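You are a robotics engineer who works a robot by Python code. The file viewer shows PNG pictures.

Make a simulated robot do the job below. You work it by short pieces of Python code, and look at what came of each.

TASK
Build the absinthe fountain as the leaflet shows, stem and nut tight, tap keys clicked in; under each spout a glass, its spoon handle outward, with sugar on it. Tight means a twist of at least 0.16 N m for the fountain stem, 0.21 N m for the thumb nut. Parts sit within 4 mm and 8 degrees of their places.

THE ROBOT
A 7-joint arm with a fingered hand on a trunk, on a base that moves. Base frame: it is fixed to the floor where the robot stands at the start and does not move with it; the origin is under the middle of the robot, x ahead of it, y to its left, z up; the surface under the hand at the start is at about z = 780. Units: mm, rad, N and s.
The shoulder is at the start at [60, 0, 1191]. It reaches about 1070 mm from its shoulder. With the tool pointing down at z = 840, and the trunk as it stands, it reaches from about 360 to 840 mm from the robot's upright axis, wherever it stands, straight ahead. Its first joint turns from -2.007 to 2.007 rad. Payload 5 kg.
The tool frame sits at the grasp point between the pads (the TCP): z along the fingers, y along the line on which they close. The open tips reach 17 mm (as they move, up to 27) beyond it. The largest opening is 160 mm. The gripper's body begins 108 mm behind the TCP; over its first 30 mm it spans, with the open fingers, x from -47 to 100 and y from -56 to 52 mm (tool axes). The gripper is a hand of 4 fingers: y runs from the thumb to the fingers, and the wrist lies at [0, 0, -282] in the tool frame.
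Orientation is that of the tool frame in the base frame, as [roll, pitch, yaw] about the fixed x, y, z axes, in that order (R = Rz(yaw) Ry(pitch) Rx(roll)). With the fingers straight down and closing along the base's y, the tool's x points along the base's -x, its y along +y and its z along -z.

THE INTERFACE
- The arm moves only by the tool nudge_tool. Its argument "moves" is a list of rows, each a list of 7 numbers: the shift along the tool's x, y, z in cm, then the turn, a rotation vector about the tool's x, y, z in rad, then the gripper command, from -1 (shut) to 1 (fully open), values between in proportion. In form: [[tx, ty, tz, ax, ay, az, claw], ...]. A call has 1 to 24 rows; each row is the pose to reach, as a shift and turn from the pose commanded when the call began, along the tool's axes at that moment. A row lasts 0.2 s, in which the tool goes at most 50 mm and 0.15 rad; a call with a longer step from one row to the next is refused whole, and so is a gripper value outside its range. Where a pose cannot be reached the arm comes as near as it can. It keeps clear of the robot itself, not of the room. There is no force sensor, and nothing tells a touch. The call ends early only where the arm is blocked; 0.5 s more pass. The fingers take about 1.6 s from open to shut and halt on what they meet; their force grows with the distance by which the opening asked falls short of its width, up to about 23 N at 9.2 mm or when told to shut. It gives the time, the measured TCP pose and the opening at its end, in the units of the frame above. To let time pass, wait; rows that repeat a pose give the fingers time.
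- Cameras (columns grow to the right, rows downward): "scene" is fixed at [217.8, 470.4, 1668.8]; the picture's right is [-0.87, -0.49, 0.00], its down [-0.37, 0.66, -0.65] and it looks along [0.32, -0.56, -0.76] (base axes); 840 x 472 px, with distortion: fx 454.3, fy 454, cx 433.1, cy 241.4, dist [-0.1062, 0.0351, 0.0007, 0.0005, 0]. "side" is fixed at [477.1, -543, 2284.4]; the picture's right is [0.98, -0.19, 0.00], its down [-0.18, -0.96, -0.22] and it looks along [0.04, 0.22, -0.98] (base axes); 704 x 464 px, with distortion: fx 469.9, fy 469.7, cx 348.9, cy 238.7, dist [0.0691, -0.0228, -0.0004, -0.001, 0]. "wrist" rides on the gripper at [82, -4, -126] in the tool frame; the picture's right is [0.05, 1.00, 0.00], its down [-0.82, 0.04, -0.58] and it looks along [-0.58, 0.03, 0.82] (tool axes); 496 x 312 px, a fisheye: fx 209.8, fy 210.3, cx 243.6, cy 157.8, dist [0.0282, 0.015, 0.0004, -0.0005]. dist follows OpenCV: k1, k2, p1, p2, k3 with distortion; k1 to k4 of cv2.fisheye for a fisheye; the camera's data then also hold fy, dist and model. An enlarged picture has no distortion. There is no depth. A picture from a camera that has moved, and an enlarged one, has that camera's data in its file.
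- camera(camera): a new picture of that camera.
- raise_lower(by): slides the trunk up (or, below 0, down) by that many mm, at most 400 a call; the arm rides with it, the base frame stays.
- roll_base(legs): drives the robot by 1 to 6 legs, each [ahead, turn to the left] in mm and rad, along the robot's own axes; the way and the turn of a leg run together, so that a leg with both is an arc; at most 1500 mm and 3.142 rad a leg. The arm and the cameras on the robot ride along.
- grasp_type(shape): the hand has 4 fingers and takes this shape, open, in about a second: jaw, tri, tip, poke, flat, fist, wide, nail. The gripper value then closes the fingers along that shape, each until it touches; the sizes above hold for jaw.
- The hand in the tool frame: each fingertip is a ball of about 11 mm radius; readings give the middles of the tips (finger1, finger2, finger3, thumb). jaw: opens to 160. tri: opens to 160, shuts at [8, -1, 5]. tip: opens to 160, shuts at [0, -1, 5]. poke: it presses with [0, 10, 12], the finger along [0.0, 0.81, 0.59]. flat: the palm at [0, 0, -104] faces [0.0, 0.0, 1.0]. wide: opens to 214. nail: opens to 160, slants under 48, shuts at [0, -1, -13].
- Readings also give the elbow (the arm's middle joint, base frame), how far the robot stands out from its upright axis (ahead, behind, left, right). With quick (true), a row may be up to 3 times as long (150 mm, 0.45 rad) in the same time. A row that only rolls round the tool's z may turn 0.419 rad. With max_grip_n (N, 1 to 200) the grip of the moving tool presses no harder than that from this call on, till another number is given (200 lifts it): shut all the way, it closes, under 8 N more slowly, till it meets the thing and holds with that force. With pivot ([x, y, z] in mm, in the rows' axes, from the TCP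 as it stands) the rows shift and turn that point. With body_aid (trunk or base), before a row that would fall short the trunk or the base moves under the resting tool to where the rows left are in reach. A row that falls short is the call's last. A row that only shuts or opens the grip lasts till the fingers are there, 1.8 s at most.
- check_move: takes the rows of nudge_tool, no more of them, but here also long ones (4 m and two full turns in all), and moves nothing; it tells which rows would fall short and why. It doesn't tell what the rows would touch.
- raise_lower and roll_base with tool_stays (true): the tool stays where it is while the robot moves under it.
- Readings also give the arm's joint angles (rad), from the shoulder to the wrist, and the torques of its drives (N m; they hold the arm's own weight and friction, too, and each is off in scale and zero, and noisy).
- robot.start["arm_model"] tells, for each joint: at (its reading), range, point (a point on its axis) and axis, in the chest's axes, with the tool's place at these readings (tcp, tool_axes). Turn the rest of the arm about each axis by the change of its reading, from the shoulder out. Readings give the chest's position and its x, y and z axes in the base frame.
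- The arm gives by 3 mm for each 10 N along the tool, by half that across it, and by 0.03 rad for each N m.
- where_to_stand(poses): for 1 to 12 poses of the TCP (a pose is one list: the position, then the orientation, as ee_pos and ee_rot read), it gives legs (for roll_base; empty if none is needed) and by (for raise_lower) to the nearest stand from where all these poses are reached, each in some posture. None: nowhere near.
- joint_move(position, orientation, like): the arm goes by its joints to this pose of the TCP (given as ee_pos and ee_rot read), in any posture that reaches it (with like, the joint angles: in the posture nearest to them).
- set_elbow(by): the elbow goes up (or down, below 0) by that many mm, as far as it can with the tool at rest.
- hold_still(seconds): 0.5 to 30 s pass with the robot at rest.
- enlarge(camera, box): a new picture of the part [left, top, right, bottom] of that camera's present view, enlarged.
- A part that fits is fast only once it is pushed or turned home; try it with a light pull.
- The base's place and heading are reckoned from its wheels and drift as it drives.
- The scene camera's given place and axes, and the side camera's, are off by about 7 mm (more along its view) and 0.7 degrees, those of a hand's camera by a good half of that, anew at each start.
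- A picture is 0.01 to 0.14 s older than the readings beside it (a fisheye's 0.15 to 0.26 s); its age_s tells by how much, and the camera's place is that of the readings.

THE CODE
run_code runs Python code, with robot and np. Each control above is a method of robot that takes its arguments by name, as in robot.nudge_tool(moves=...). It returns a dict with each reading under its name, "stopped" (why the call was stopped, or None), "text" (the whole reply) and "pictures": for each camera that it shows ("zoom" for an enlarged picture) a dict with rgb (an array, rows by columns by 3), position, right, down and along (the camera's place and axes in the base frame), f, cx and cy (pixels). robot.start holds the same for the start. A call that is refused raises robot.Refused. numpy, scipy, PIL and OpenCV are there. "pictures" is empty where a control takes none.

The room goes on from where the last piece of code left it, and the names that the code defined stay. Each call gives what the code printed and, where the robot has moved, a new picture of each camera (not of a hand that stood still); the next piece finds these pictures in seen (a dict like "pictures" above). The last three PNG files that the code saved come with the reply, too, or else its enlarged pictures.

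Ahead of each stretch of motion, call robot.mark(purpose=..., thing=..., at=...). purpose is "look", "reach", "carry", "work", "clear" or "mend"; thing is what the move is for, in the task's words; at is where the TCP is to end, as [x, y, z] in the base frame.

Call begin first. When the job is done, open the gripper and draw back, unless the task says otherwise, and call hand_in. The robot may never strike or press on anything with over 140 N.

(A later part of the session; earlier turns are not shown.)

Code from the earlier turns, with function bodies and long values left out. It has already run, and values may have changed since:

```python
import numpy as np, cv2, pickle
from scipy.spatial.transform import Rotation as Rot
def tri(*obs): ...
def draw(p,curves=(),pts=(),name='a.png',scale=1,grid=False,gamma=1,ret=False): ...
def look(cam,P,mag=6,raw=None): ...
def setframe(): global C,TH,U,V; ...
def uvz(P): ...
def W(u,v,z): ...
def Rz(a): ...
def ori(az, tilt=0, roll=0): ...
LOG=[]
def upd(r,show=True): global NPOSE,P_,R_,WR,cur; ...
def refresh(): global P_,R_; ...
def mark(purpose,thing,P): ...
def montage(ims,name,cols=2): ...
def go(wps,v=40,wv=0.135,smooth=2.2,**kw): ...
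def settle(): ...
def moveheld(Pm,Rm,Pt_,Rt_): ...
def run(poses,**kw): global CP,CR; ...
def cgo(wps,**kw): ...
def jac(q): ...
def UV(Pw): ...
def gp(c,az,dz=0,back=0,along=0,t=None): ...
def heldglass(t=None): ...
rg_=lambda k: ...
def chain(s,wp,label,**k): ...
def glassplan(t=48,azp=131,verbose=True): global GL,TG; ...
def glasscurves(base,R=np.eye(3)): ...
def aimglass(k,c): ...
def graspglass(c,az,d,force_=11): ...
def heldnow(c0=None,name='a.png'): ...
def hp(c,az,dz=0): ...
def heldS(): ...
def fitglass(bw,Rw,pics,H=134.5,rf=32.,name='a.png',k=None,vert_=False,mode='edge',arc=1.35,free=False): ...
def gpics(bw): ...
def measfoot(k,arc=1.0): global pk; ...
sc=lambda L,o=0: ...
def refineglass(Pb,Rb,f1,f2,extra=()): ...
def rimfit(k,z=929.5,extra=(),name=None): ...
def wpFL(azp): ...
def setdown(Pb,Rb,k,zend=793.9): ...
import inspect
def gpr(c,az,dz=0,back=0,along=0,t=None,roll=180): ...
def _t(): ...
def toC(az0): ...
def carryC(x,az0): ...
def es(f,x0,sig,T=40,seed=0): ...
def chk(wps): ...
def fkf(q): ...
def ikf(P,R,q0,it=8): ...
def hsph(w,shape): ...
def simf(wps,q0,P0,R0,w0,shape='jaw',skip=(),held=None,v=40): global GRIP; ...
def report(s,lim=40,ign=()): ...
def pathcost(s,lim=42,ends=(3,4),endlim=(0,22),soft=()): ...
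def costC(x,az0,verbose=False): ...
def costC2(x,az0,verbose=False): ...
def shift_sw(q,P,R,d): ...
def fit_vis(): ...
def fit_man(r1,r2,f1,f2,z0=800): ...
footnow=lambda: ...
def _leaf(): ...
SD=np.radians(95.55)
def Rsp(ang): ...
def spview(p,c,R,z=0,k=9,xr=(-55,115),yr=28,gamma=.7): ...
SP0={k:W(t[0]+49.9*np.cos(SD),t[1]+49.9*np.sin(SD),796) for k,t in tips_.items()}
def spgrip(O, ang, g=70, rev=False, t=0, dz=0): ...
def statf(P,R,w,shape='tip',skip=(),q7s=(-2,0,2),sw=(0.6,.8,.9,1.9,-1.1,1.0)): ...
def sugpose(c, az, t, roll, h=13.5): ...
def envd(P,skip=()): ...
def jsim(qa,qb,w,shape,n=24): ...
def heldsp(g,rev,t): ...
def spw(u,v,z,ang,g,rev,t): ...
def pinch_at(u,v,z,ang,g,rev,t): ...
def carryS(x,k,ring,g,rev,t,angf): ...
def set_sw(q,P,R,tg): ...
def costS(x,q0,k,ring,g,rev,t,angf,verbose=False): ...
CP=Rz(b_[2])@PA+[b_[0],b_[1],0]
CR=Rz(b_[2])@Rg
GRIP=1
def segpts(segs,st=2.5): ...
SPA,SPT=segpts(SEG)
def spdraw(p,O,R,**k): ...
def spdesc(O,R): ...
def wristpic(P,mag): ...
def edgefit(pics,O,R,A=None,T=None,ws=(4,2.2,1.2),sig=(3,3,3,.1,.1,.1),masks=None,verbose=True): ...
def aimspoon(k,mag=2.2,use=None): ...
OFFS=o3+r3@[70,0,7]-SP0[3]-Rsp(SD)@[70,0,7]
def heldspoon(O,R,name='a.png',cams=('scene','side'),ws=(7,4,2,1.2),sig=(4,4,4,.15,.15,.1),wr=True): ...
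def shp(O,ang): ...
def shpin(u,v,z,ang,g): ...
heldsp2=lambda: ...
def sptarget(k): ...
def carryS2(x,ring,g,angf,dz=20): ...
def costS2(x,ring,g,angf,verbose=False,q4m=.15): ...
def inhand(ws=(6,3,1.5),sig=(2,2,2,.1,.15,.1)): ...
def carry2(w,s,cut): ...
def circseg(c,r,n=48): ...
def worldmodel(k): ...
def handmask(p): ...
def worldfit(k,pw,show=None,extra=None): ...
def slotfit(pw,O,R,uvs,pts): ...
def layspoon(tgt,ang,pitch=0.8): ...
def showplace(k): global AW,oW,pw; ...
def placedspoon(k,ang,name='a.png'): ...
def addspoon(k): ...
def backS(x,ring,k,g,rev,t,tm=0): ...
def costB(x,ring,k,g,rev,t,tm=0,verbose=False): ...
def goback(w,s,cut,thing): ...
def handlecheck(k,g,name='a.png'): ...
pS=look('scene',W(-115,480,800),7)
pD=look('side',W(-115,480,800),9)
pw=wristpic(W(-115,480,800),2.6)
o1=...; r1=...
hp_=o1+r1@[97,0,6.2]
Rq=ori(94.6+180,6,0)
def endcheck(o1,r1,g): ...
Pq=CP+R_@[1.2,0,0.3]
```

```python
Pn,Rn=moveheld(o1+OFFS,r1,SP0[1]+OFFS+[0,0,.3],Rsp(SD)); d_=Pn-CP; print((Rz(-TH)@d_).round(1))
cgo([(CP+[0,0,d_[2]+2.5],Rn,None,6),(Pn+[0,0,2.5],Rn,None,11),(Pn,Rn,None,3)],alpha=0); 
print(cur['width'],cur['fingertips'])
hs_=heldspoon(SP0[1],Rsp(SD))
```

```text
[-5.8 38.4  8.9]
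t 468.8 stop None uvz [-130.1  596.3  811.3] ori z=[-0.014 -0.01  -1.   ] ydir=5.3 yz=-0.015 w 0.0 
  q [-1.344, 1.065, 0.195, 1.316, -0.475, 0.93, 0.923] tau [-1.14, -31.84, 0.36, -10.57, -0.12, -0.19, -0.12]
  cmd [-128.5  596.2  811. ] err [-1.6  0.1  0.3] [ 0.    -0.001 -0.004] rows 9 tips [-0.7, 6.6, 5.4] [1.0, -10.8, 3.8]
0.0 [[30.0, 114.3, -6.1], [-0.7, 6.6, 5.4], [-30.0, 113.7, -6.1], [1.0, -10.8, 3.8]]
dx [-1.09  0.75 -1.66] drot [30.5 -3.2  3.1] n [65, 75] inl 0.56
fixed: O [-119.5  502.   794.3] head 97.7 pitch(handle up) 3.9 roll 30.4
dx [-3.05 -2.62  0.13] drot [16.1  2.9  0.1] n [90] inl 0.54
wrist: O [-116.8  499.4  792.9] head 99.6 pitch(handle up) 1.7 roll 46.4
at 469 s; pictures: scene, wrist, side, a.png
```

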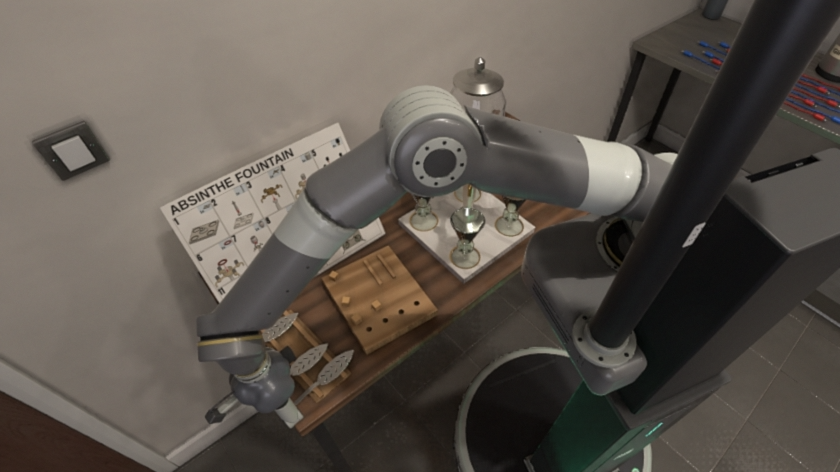

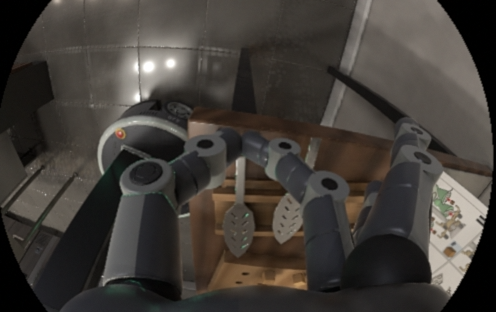

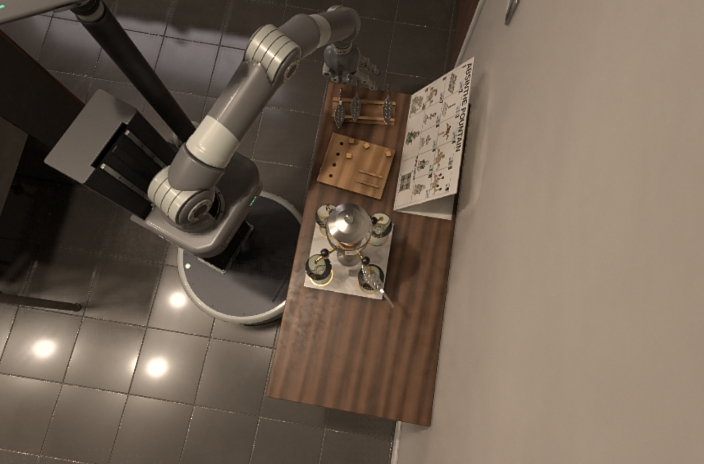

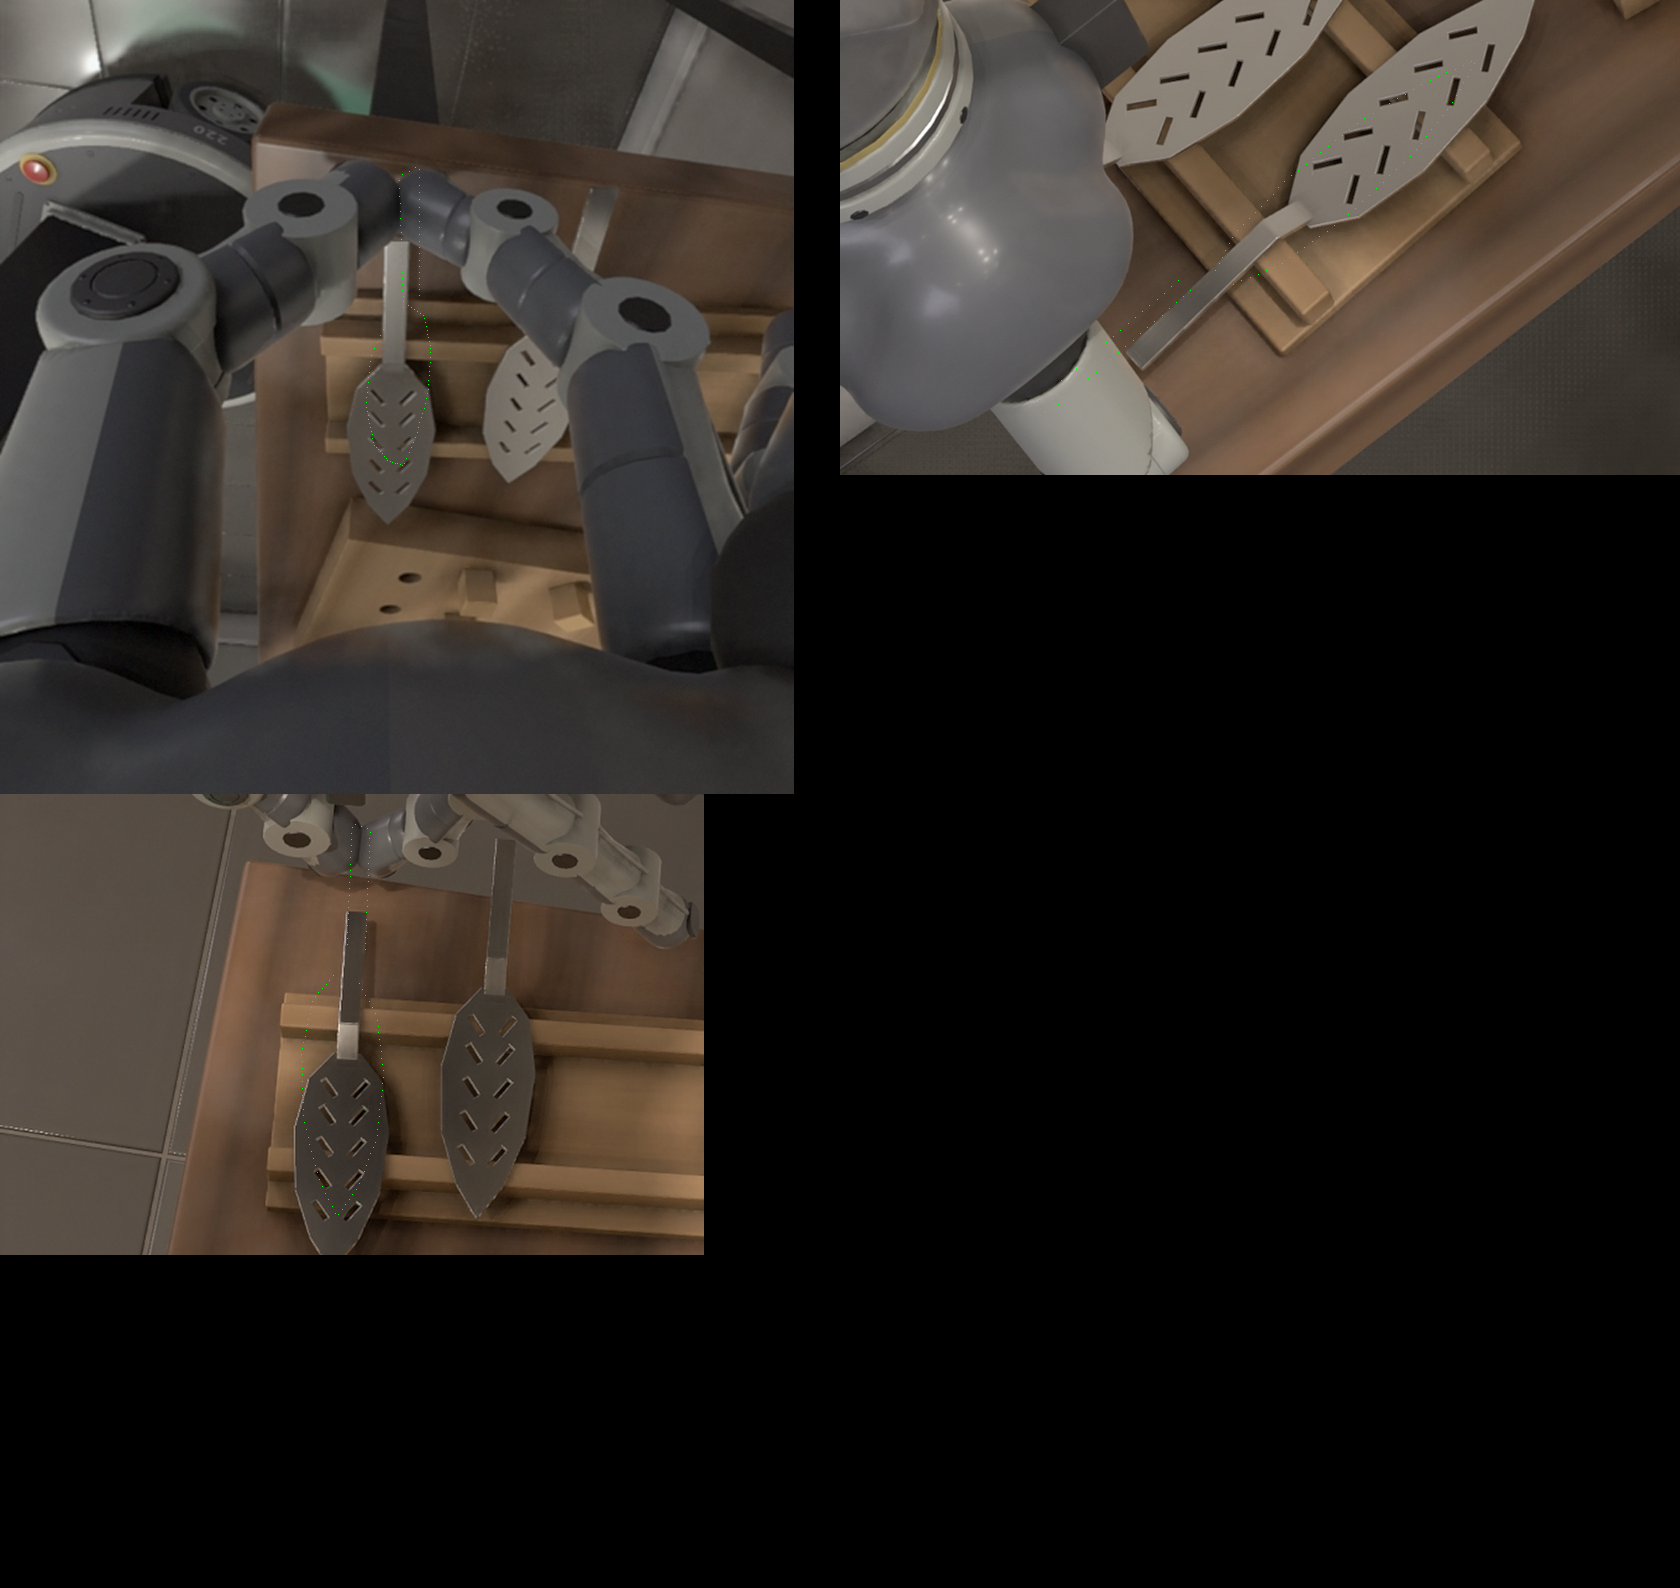

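```python
pS=look('scene',W(-118,500,800),7); pD=look('side',W(-118,500,800),9)
o1,r1=edgefit([pS,pD],o1+Rsp(SD)[:,0]*10,r1,ws=(6,4,2,1.2),sig=(6,4,3,.02,.08,.08)); print(spdesc(o1,r1))
print([(g,uvz(o1+r1@[g,0,6.2]).round(1)) for g in (70,84,97)], 'shift',((o1-SP0[1])@Rsp(SD)).round(1))
pw=wristpic(o1+OFFS+r1[:,0]*60,2.2); hm=handmask(pw)
A=np.vstack([SPA,(SP0[2]+SPA@Rsp(SD).T-o1)@r1]); T=np.vstack([SPT,SPT@Rsp(SD).T@r1])
o,r=edgefit([pw],o1+OFFS,r1,A,T,sig=(3,3,4,.005,.005,.02),masks=[lambda A,uv:hm(A,uv)|(abs(A[:,1])<20)])
print('offset at handle',(Rz(-TH)@(o+r@[84,0,6]-o1-r1@[84,0,6])).round(1))
# ball outlines as the readings put them
def ballring(p,c,r=11):
    d=c-p['position']; L=np.linalg.norm(d); d/=L; a=np.cross(d,[1,0,0.]); a/=np.linalg.norm(a); b=np.cross(d,a); t=np.arange(0,6.28,.12)[:,None]
    return c-d*r*r/L+r*np.sqrt(1-r*r/L/L)*(np.cos(t)*a+np.sin(t)*b)
tp_=[P_+R_@np.array(cur['fingertips'][i]) for i in (1,3)]
pz=wristpic(P_+R_@[0,0,5],5); pd=look('side',P_,16)
montage([draw(pz,[ballring(pz,c) for c in tp_],ret=True,gamma=.6,scale=1.6),draw(pd,[ballring(pd,c-OFFS) for c in tp_],ret=True,gamma=.7,scale=1.3),spdraw(pS,o1,r1),spdraw(pD,o1,r1)],'a.png',2)
```

```text
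dx [ 0.62  0.04 -0.82] drot [-1.   0.7  1.6] n [121, 121] inl 0.79
O [-115.1  474.3  795.9] head 96.4 pitch(handle up) -6.3 roll -1.8
[(70, array([-123.1,  544.1,  794.4])), (84, array([-124.7,  557.9,  792.9])), (97, array([-126.1,  570.8,  791.4]))] shift [-29.1  -0.9  -0.1]
dx [1.14 0.14 2.93] drot [ 0.1  0.1 -0.2] n [202] inl 0.99
offset at handle [-2.  -2.6  3.1]
at 469 s; pictures: a.png
```

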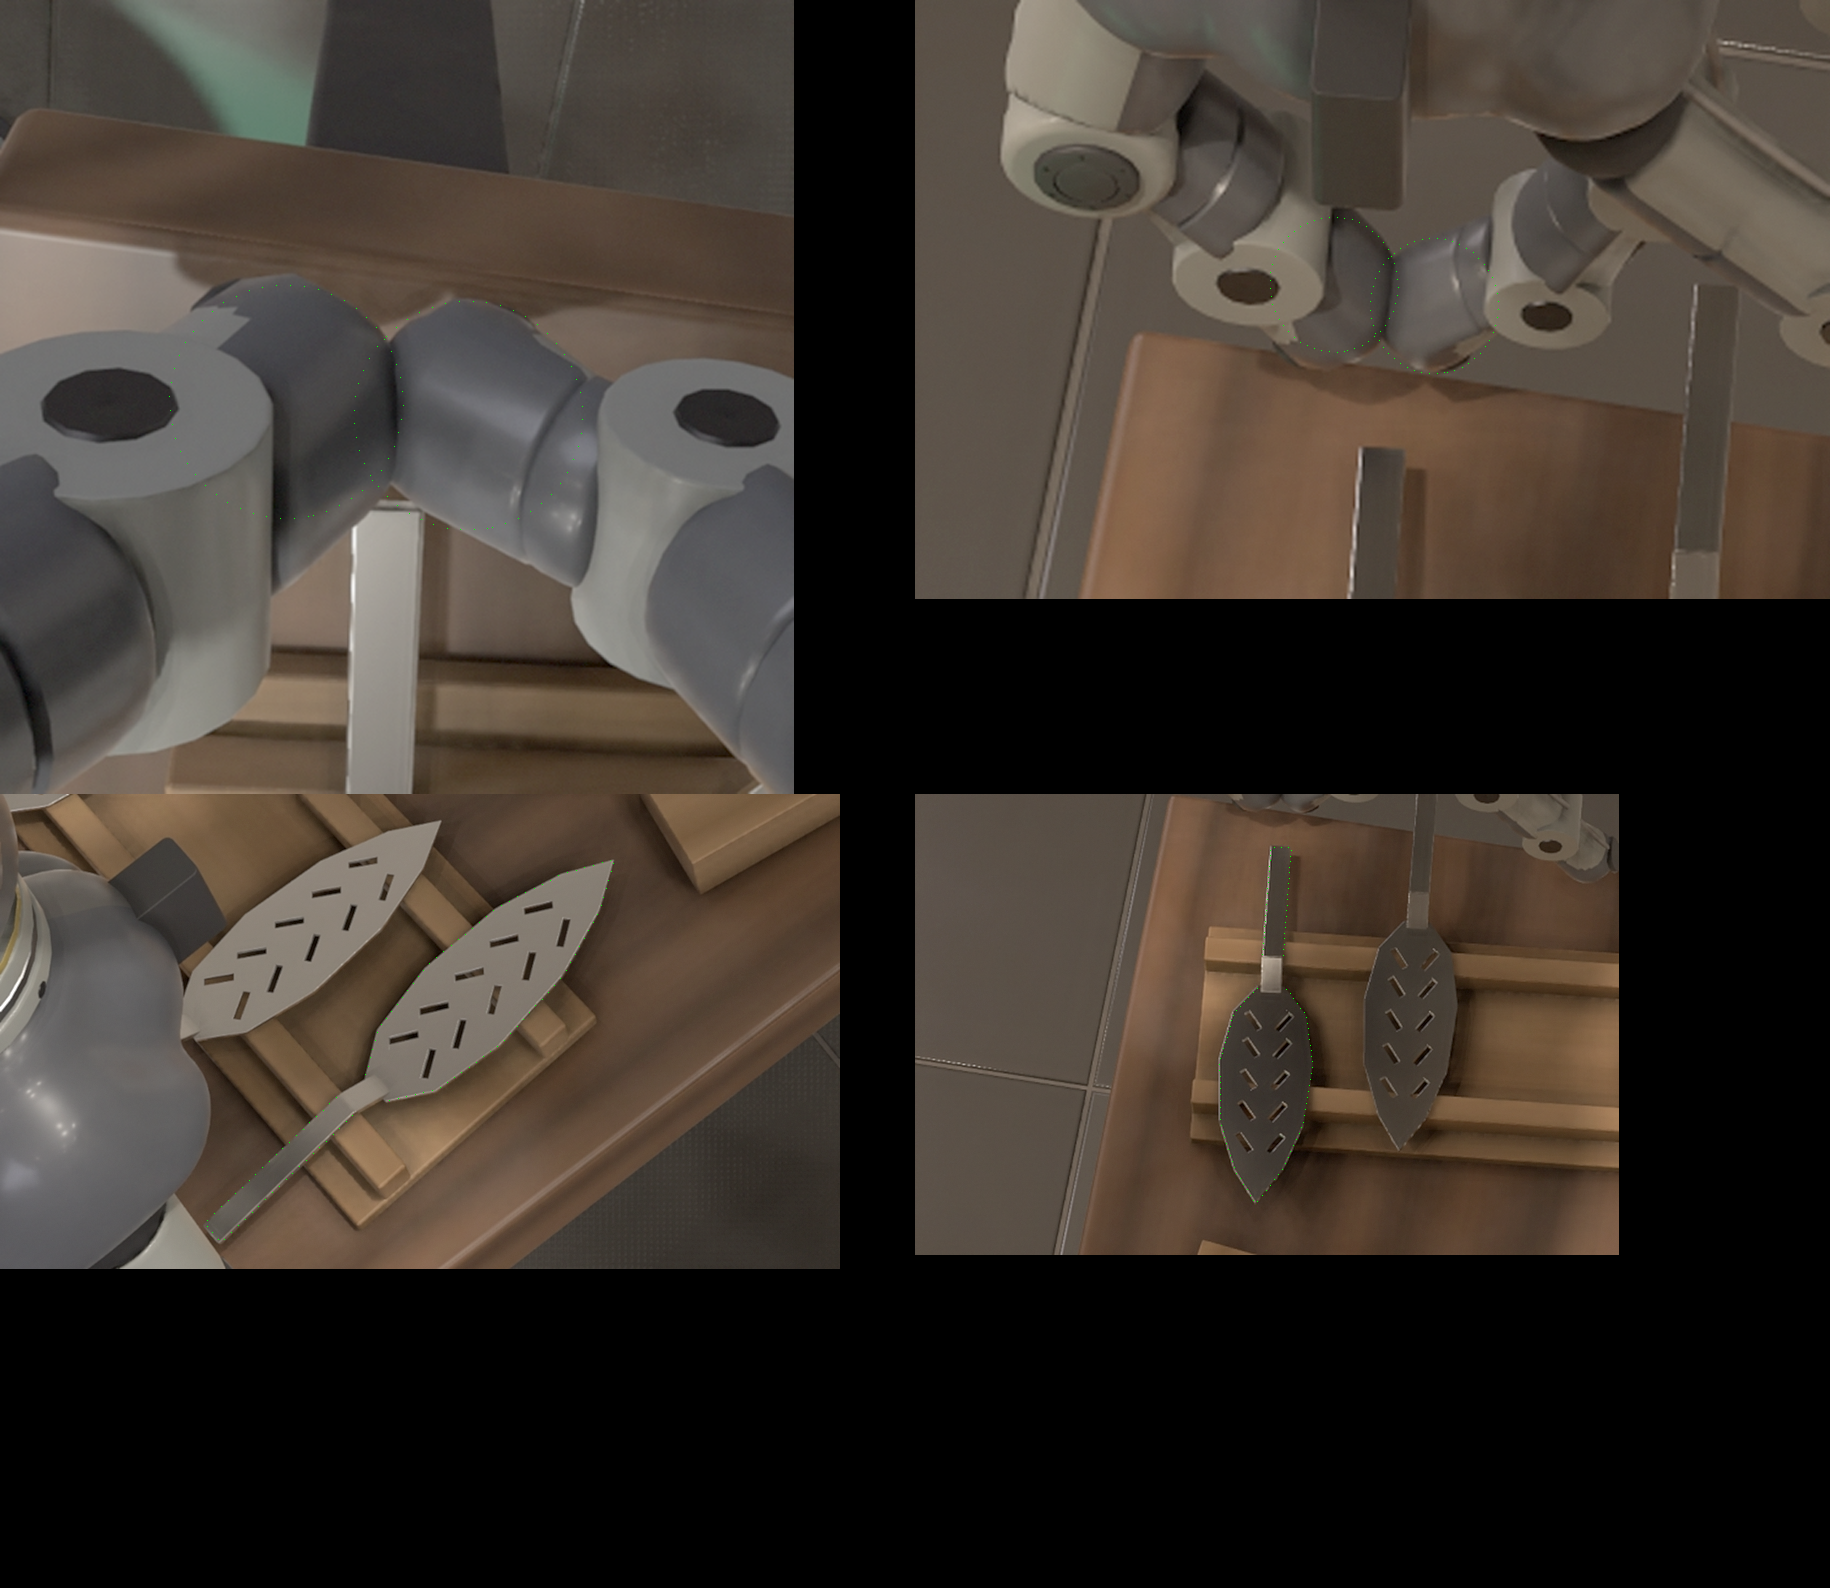

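```python
OFFS=Rz(TH)@np.array([-2.,-2.7,2.9]); G_=85.5
hp_=o1+r1@[G_,0,6.2]; Rq=ori(96.4+180,3,0); Pq=hp_+OFFS+[0,0,1.6]-Rq@[0,-1.3,5.]; print(uvz(Pq))
cgo([(CP+[0,0,6],CR,26,8),(Pq+[0,0,13],Rq,26,12),(Pq,Rq,26,4)],alpha=.4); settle()
def endcheck(o1,r1,g,nb=(2,)):
    pw=wristpic(o1+OFFS+r1[:,0]*60,2.2); hm=handmask(pw)
    A=np.vstack([SPA]+[(SP0[j]+SPA@Rsp(SD).T-o1)@r1 for j in nb]); T=np.vstack([SPT]+[SPT@Rsp(SD).T@r1]*len(nb))
    o,r=edgefit([pw],o1+OFFS,r1,A,T,sig=(2,2,2,.005,.005,.02),masks=[lambda A,uv:hm(A,uv)|(abs(A[:,1])<20)])
    h=R_.T@(o+r@[g,0,6.2]-P_); print('handle mid in tool',h.round(1),'tips',cur['fingertips'])
    pd=look('side',o1+r1[:,0]*g,14)
    montage([draw(pw,[o+A@r.T],ret=True,gamma=.75,scale=1.8),spdraw(pd,o1,r1,scale=1.3)],'a.png',2); return h
h_=endcheck(o1,r1,G_)
```

```text
[-125.569  557.122  802.197]
t 476.1 stop None uvz [-125.5  558.3  801.1] ori z=[ 0.007 -0.053 -0.999] ydir=6.1 yz=0.002 w 25.9 
  q [-1.34, 1.03, 0.166, 1.421, -0.487, 0.883, 0.942] tau [-2.23, -30.87, 0.16, -10.07, -0.31, -0.25, 0.01]
  cmd [-125.6  557.1  802.2] err [ 0.1  1.1 -1.1] [-0.002 -0.002 -0.005] rows 11 tips [0.0, 23.7, 6.3] [0.0, -25.9, 4.6]
dx [ 0.88 -0.79  0.45] drot [ 0.1 -0.5 -0.4] n [205] inl 0.85
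handle mid in tool [-0.3 -0.   4.4] tips [[29.9, 125.0, -15.3], [0.0, 23.7, 6.3], [-30.0, 124.0, -15.2], [0.0, -25.9, 4.6]]
at 477 s; pictures: scene, wrist, side, a.png
```

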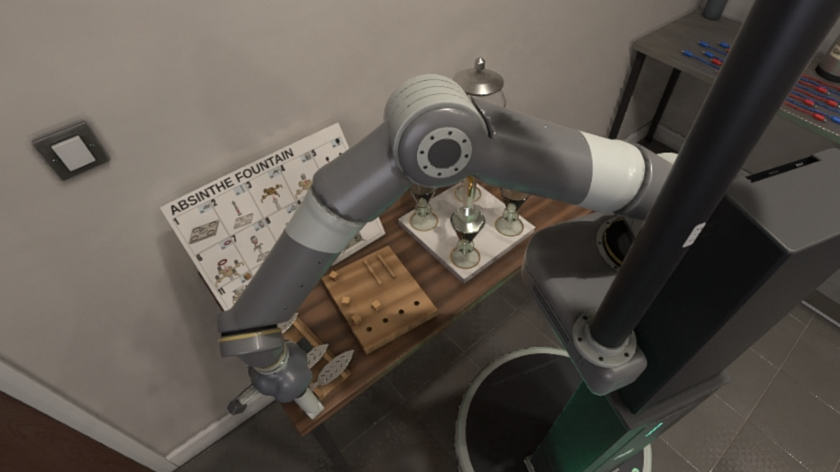

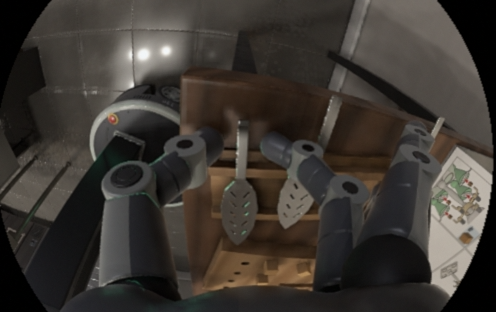

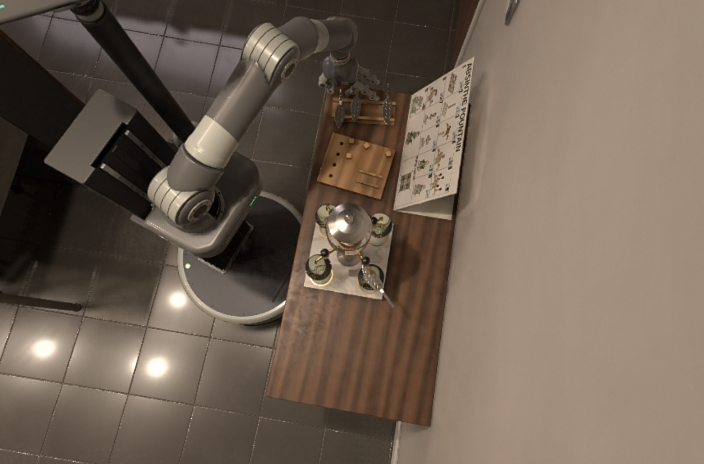

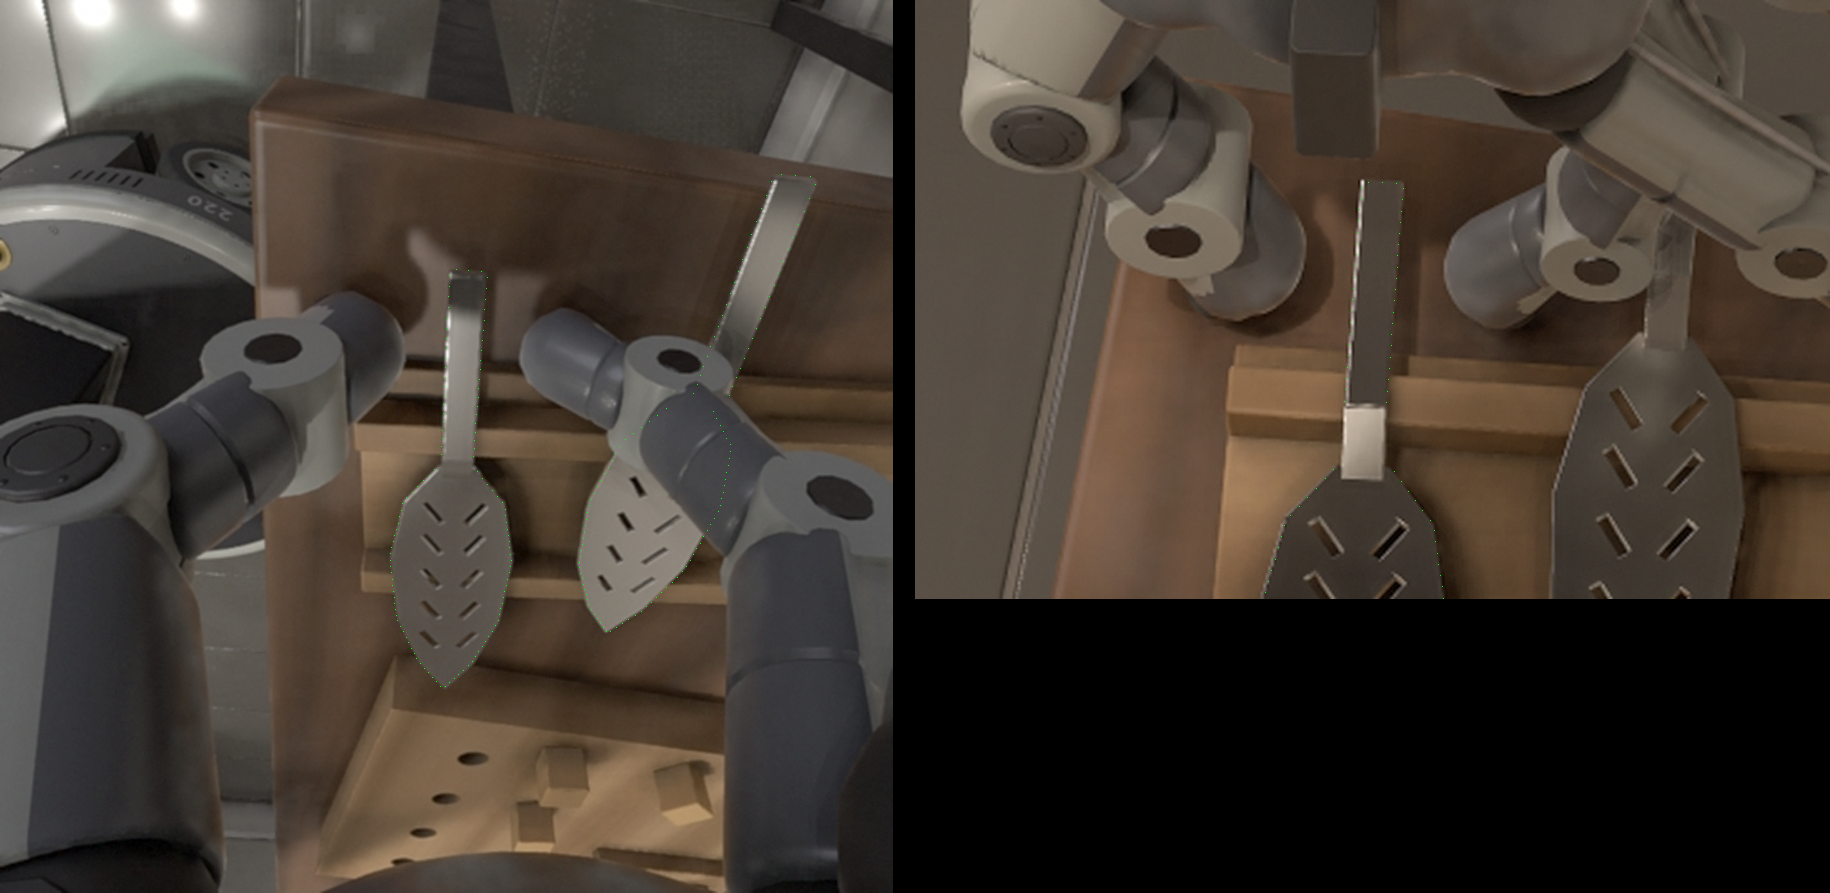

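```python
run([(CP,CR,-1)],alpha=0,max_grip_n=7); print(cur['fingertips'])
if cur['width']>3:
    run([(CP+[0,0,z],CR,-1) for z in (1.5,4,8,13,19,24,26)],alpha=.25,max_grip_n=15); settle(); print(cur['width'],cur['fingertips'])
hs_=heldspoon(o1+[0,0,22],r1@Rot.from_rotvec([0,-.05,0]).as_matrix())
```

```text
t 478.3 stop None uvz [-125.6  558.4  801.1] ori z=[ 0.009 -0.055 -0.998] ydir=6.2 yz=0.003 w 4.8 
  q [-1.34, 1.03, 0.168, 1.421, -0.487, 0.883, 0.942] tau [-1.65, -29.51, -0.66, -10.13, -0.32, -0.11, -0.04]
  cmd [-125.5  557.6  801.8] err [-0.   0.8 -0.7] [-0.003 -0.002 -0.002] rows 1 tips [-0.3, 12.1, 6.0] [0.2, -15.5, 3.3]
[[29.3, 112.7, -4.6], [-0.3, 12.1, 6.0], [-30.4, 111.9, -4.9], [0.2, -15.5, 3.3]]
t 480.2 stop None uvz [-127.2  558.   828.3] ori z=[ 0.009 -0.055 -0.998] ydir=6.2 yz=0.003 w 0.0 
  q [-1.339, 0.981, 0.171, 1.438, -0.487, 0.92, 0.925] tau [-1.89, -29.85, -0.35, -10.85, -0.22, 0.03, -0.06]
  cmd [-125.5  557.6  827.8] err [-1.7  0.4  0.5] [-0.003 -0.002 -0.002] rows 7 tips [0.2, 7.4, 6.2] [0.9, -10.2, 4.2]
0.0 [[29.7, 100.5, 0.9], [0.2, 7.4, 6.2], [-29.7, 100.0, 1.4], [0.9, -10.2, 4.2]]
dx [ -3.79  -6.62 -16.69] drot [13.3 -6.7  7.5] n [70, 109] inl 0.57
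fixed: O [-107.5  470.4  801.7] head 103.3 pitch(handle up) 3.9 roll 11.5
dx [ 2.96  2.14 -0.88] drot [-9.1 10.1 -2.2] n [117] inl 0.93
wrist: O [-110.4  472.8  801.5] head 102.4 pitch(handle up) -6.4 roll 2.4
at 481 s; pictures: scene, wrist, side, a.png
```

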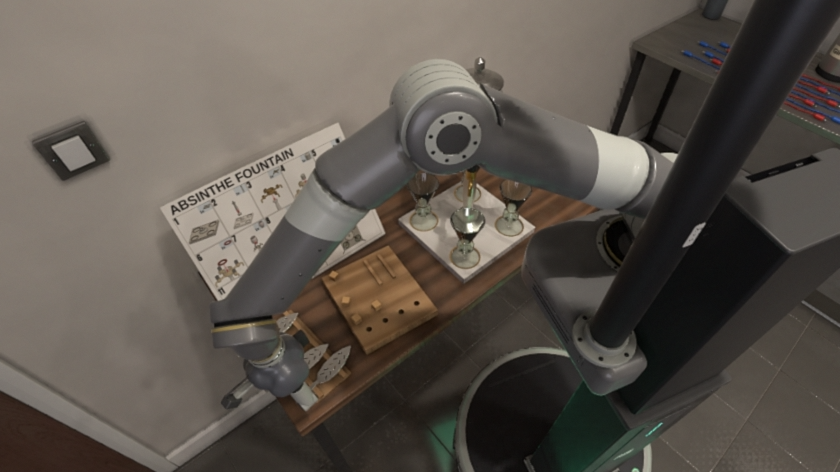

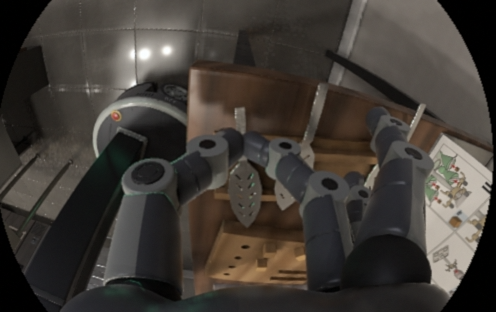

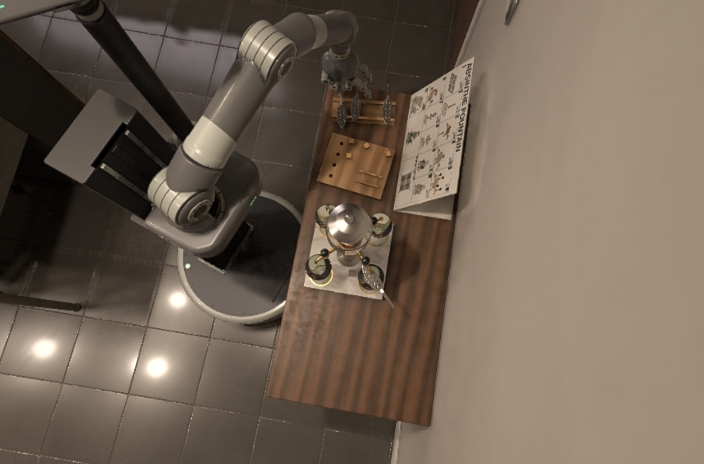

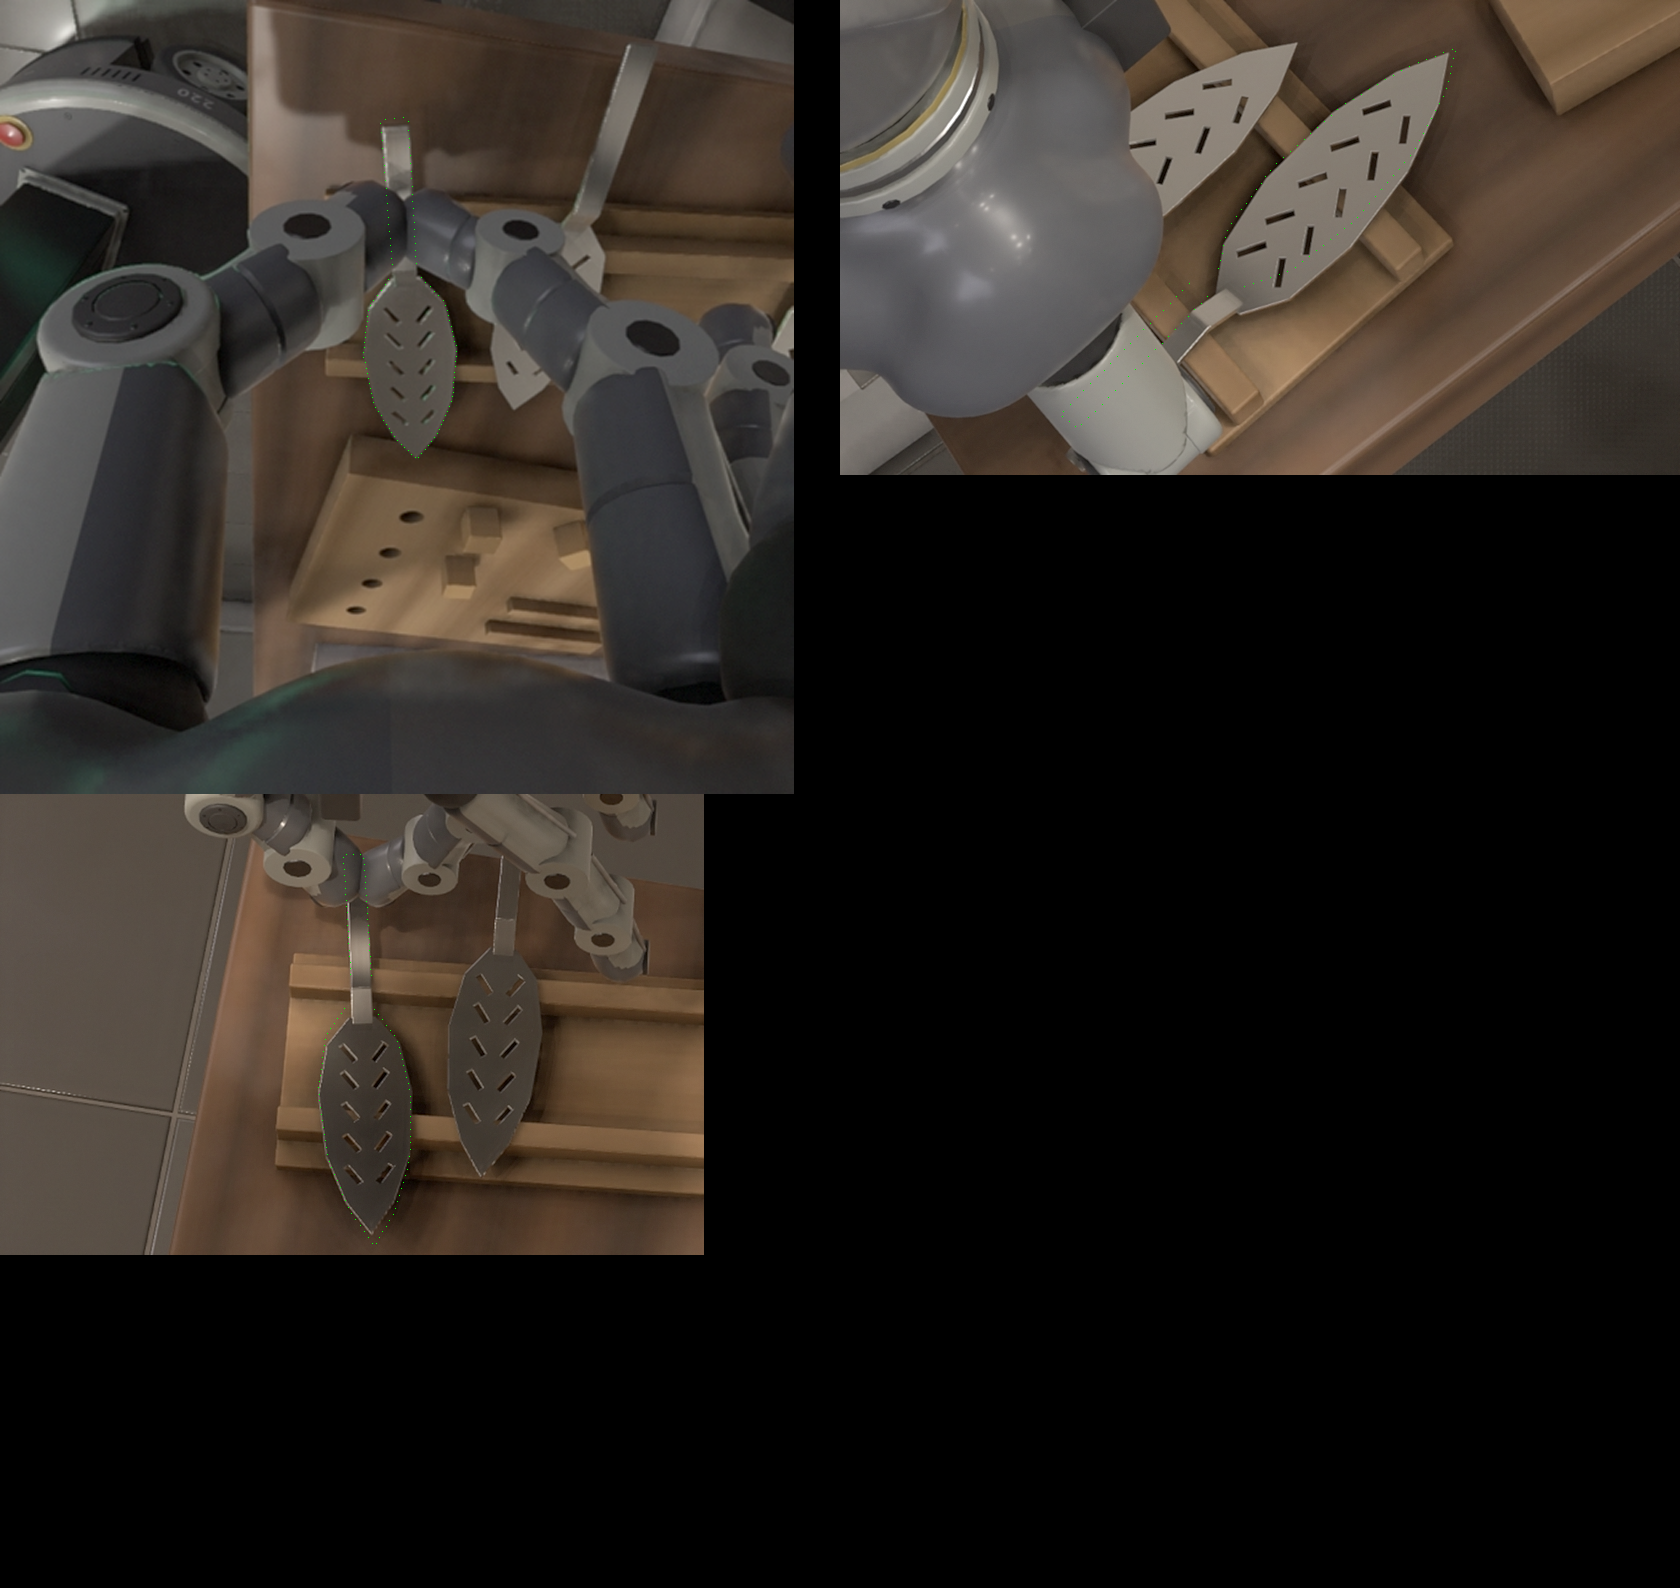

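```python
pS=look('scene',W(-115,500,800),7); pD=look('side',W(-115,500,800),9)
o1,r1=edgefit([pS,pD],W(-109,475,796),Rsp(np.radians(102.4))@Rot.from_rotvec([0,np.radians(6.3),0]).as_matrix(),ws=(5,3,2,1.2),sig=(6,4,1,.01,.02,.08),masks=[lambda A,uv:A[:,0]<62,lambda A,uv:A[:,0]<85]); print(spdesc(o1,r1))
print([(g,uvz(o1+r1@[g,0,6.2]).round(1)) for g in (70,86,97)], 'shift',((o1-SP0[1])@Rsp(SD)).round(1))
montage([spdraw(pS,o1,r1),spdraw(pD,o1,r1)],'a.png',2)
for l in LOG:
    if l.get('shape') in ('nail','tri'): print(l['time_s'],l['shape'],l['width'],l['fingertips'])
```

```text
dx [-2.05 -0.76 -0.13] drot [-0.7 -0.6 -0.1] n [84, 102] inl 0.84
O [-107.8  473.2  796.1] head 102.3 pitch(handle up) -5.7 roll -0.7
[(70, array([-122.9,  541.8,  795.3])), (86, array([-126.3,  557.4,  793.7])), (97, array([-128.6,  568. ,  792.6]))] shift [-30.9  -8.1   0.1]
271.6 nail 158.6 [[30.0, 124.3, -15.1], [0.7, 87.6, 6.9], [-30.2, 124.1, -13.5], [0.0, -90.3, 5.0]]
274.1 nail 39.7 [[30.0, 124.3, -15.1], [0.3, 22.8, -11.6], [-30.2, 124.1, -13.5], [-0.4, -33.8, -14.6]]
274.6 nail 24.7 [[30.6, 123.1, -13.9], [0.4, 20.2, -13.5], [-30.2, 124.1, -13.5], [-0.1, -26.1, -13.9]]
276.1 nail 21.3 [[30.1, 123.1, -12.7], [0.8, 20.9, -11.7], [-30.6, 122.3, -11.4], [-0.6, -22.6, -14.3]]
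276.7 nail 21.2 [[30.1, 123.1, -12.7], [0.8, 20.9, -11.7], [-30.6, 122.3, -11.4], [-0.6, -22.6, -14.3]]
278.8 nail 5.7 [[30.5, 114.4, -7.1], [0.0, 11.4, -11.6], [-29.7, 112.3, -4.9], [0.0, -15.5, -14.5]]
280.5 nail 5.2 [[30.2, 111.9, -3.8], [0.1, 12.3, -11.6], [-30.4, 114.1, -5.4], [0.0, -15.5, -14.5]]
281.0 nail 5.2 [[30.2, 111.9, -3.8], [0.1, 12.3, -11.6], [-30.2, 110.3, -3.7], [0.0, -15.5, -14.5]]
285.2 nail 3.9 [[30.6, 110.3, -3.2], [0.0, 10.9, -11.1], [-30.0, 109.1, -2.6], [0.0, -15.5, -14.5]]
285.7 nail 3.9 [[30.1, 109.9, -3.8], [0.0, 10.9, -11.1], [-29.8, 108.9, -4.0], [0.0, -15.5, -14.5]]
287.4 nail 3.9 [[30.1, 109.9, -3.8], [0.0, 10.9, -11.1], [-29.8, 108.9, -4.0], [0.0, -15.5, -14.5]]
287.9 nail 3.9 [[30.1, 109.9, -3.8], [0.0, 10.9, -11.1], [-29.8, 108.9, -4.0], [0.0, -15.5, -14.5]]
289.4 nail 19.0 [[30.0, 124.3, -14.3], [0.4, 19.7, -11.1], [-30.2, 122.0, -12.2], [0.4, -23.4, -14.1]]
289.9 nail 18.9 [[29.5, 122.6, -11.9], [0.4, 19.7, -11.1], [-30.2, 122.0, -12.2], [0.4, -23.4, -14.1]]
291.4 nail 47.0 [[29.9, 123.2, -13.6], [0.1, 33.3, -12.9], [-30.2, 122.0, -12.2], [0.0, -34.4, -13.6]]
291.9 nail 47.0 [[29.9, 123.2, -13.6], [0.1, 33.3, -12.9], [-30.2, 122.0, -12.2], [0.0, -34.4, -13.6]]
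293.7 nail 47.3 [[29.9, 123.2, -13.6], [0.1, 33.3, -12.9], [-30.2, 122.0, -12.2], [0.0, -34.4, -13.6]]
294.2 nail 47.3 [[29.9, 123.2, -13.6], [0.1, 33.3, -12.9], [-30.2, 122.0, -12.2], [0.0, -34.4, -13.6]]
295.5 nail 47.3 [[29.9, 123.2, -13.6], [0.1, 33.3, -12.9], [-30.2, 122.0, -12.2], [0.0, -34.4, -13.6]]
296.0 nail 47.3 [[29.9, 123.2, -13.6], [0.1, 33.3, -12.9], [-30.2, 122.0, -12.2], [0.0, -34.4, -13.6]]
297.6 nail 42.2 [[29.9, 123.2, -13.6], [0.1, 33.3, -12.9], [-30.2, 122.0, -12.2], [0.0, -34.4, -13.6]]
298.1 nail 43.2 [[29.9, 123.2, -13.6], [0.1, 33.3, -12.9], [-30.2, 122.0, -12.2], [0.0, -34.4, -13.6]]
301.6 nail 46.8 [[29.9, 123.2, -13.6], [0.1, 33.3, -12.9], [-30.2, 122.0, -12.2], [0.5, -35.5, -12.9]]
at 483 s; pictures: a.png
```

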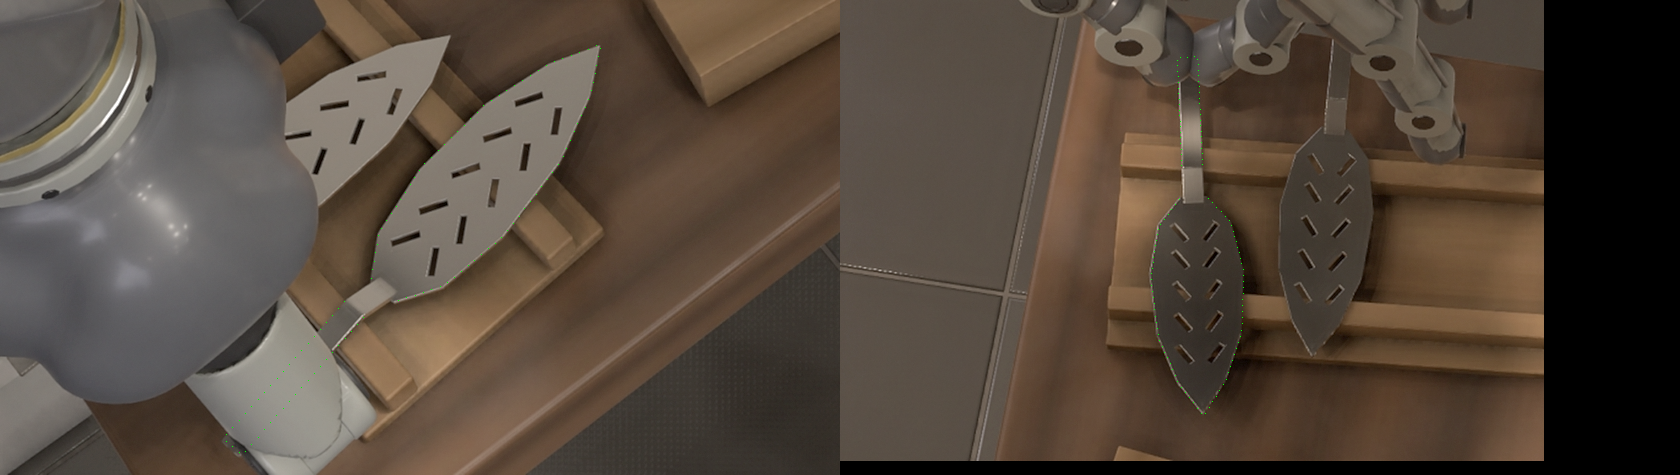

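```python
G_=88
hp_=o1+r1@[G_,0,6.2]; Rq=ori(102.3+180,5.8,0); Pq=hp_+OFFS+[0,0,-.3]-Rq@[0,-1.3,5.]; print(uvz(Pq))
go([(CP+[0,0,-4],Rq,26,8),(Pq+[0,0,9],Rq,26,10),(Pq,Rq,26,4)],alpha=.4,max_grip_n=200); settle()
h_=endcheck(o1,r1,G_)
```

```text
[-127.538  557.369  801.106]
t 486.7 stop None uvz [-126.4  557.8  801. ] ori z=[ 0.02  -0.098 -0.995] ydir=12.5 yz=-0.002 w 26.5 
  q [-1.358, 1.051, 0.166, 1.379, -0.536, 0.955, 0.84] tau [-2.24, -31.07, -0.53, -10.02, -0.22, -0.06, 0.03]
  cmd [-127.5  557.4  801.1] err [ 1.1  0.4 -0.1] [0.001 0.002 0.004] rows 8 tips [0.6, 23.6, 5.8] [0.1, -26.3, 3.9]
dx [-0.86  0.9  -0.12] drot [-0.  -0.3 -0.7] n [207] inl 0.86
handle mid in tool [ 0.5 -1.4  4.3] tips [[30.2, 122.0, -11.8], [0.6, 23.6, 5.8], [-29.6, 125.1, -14.2], [0.1, -26.3, 3.9]]
at 487 s; pictures: scene, wrist, side, a.png
```

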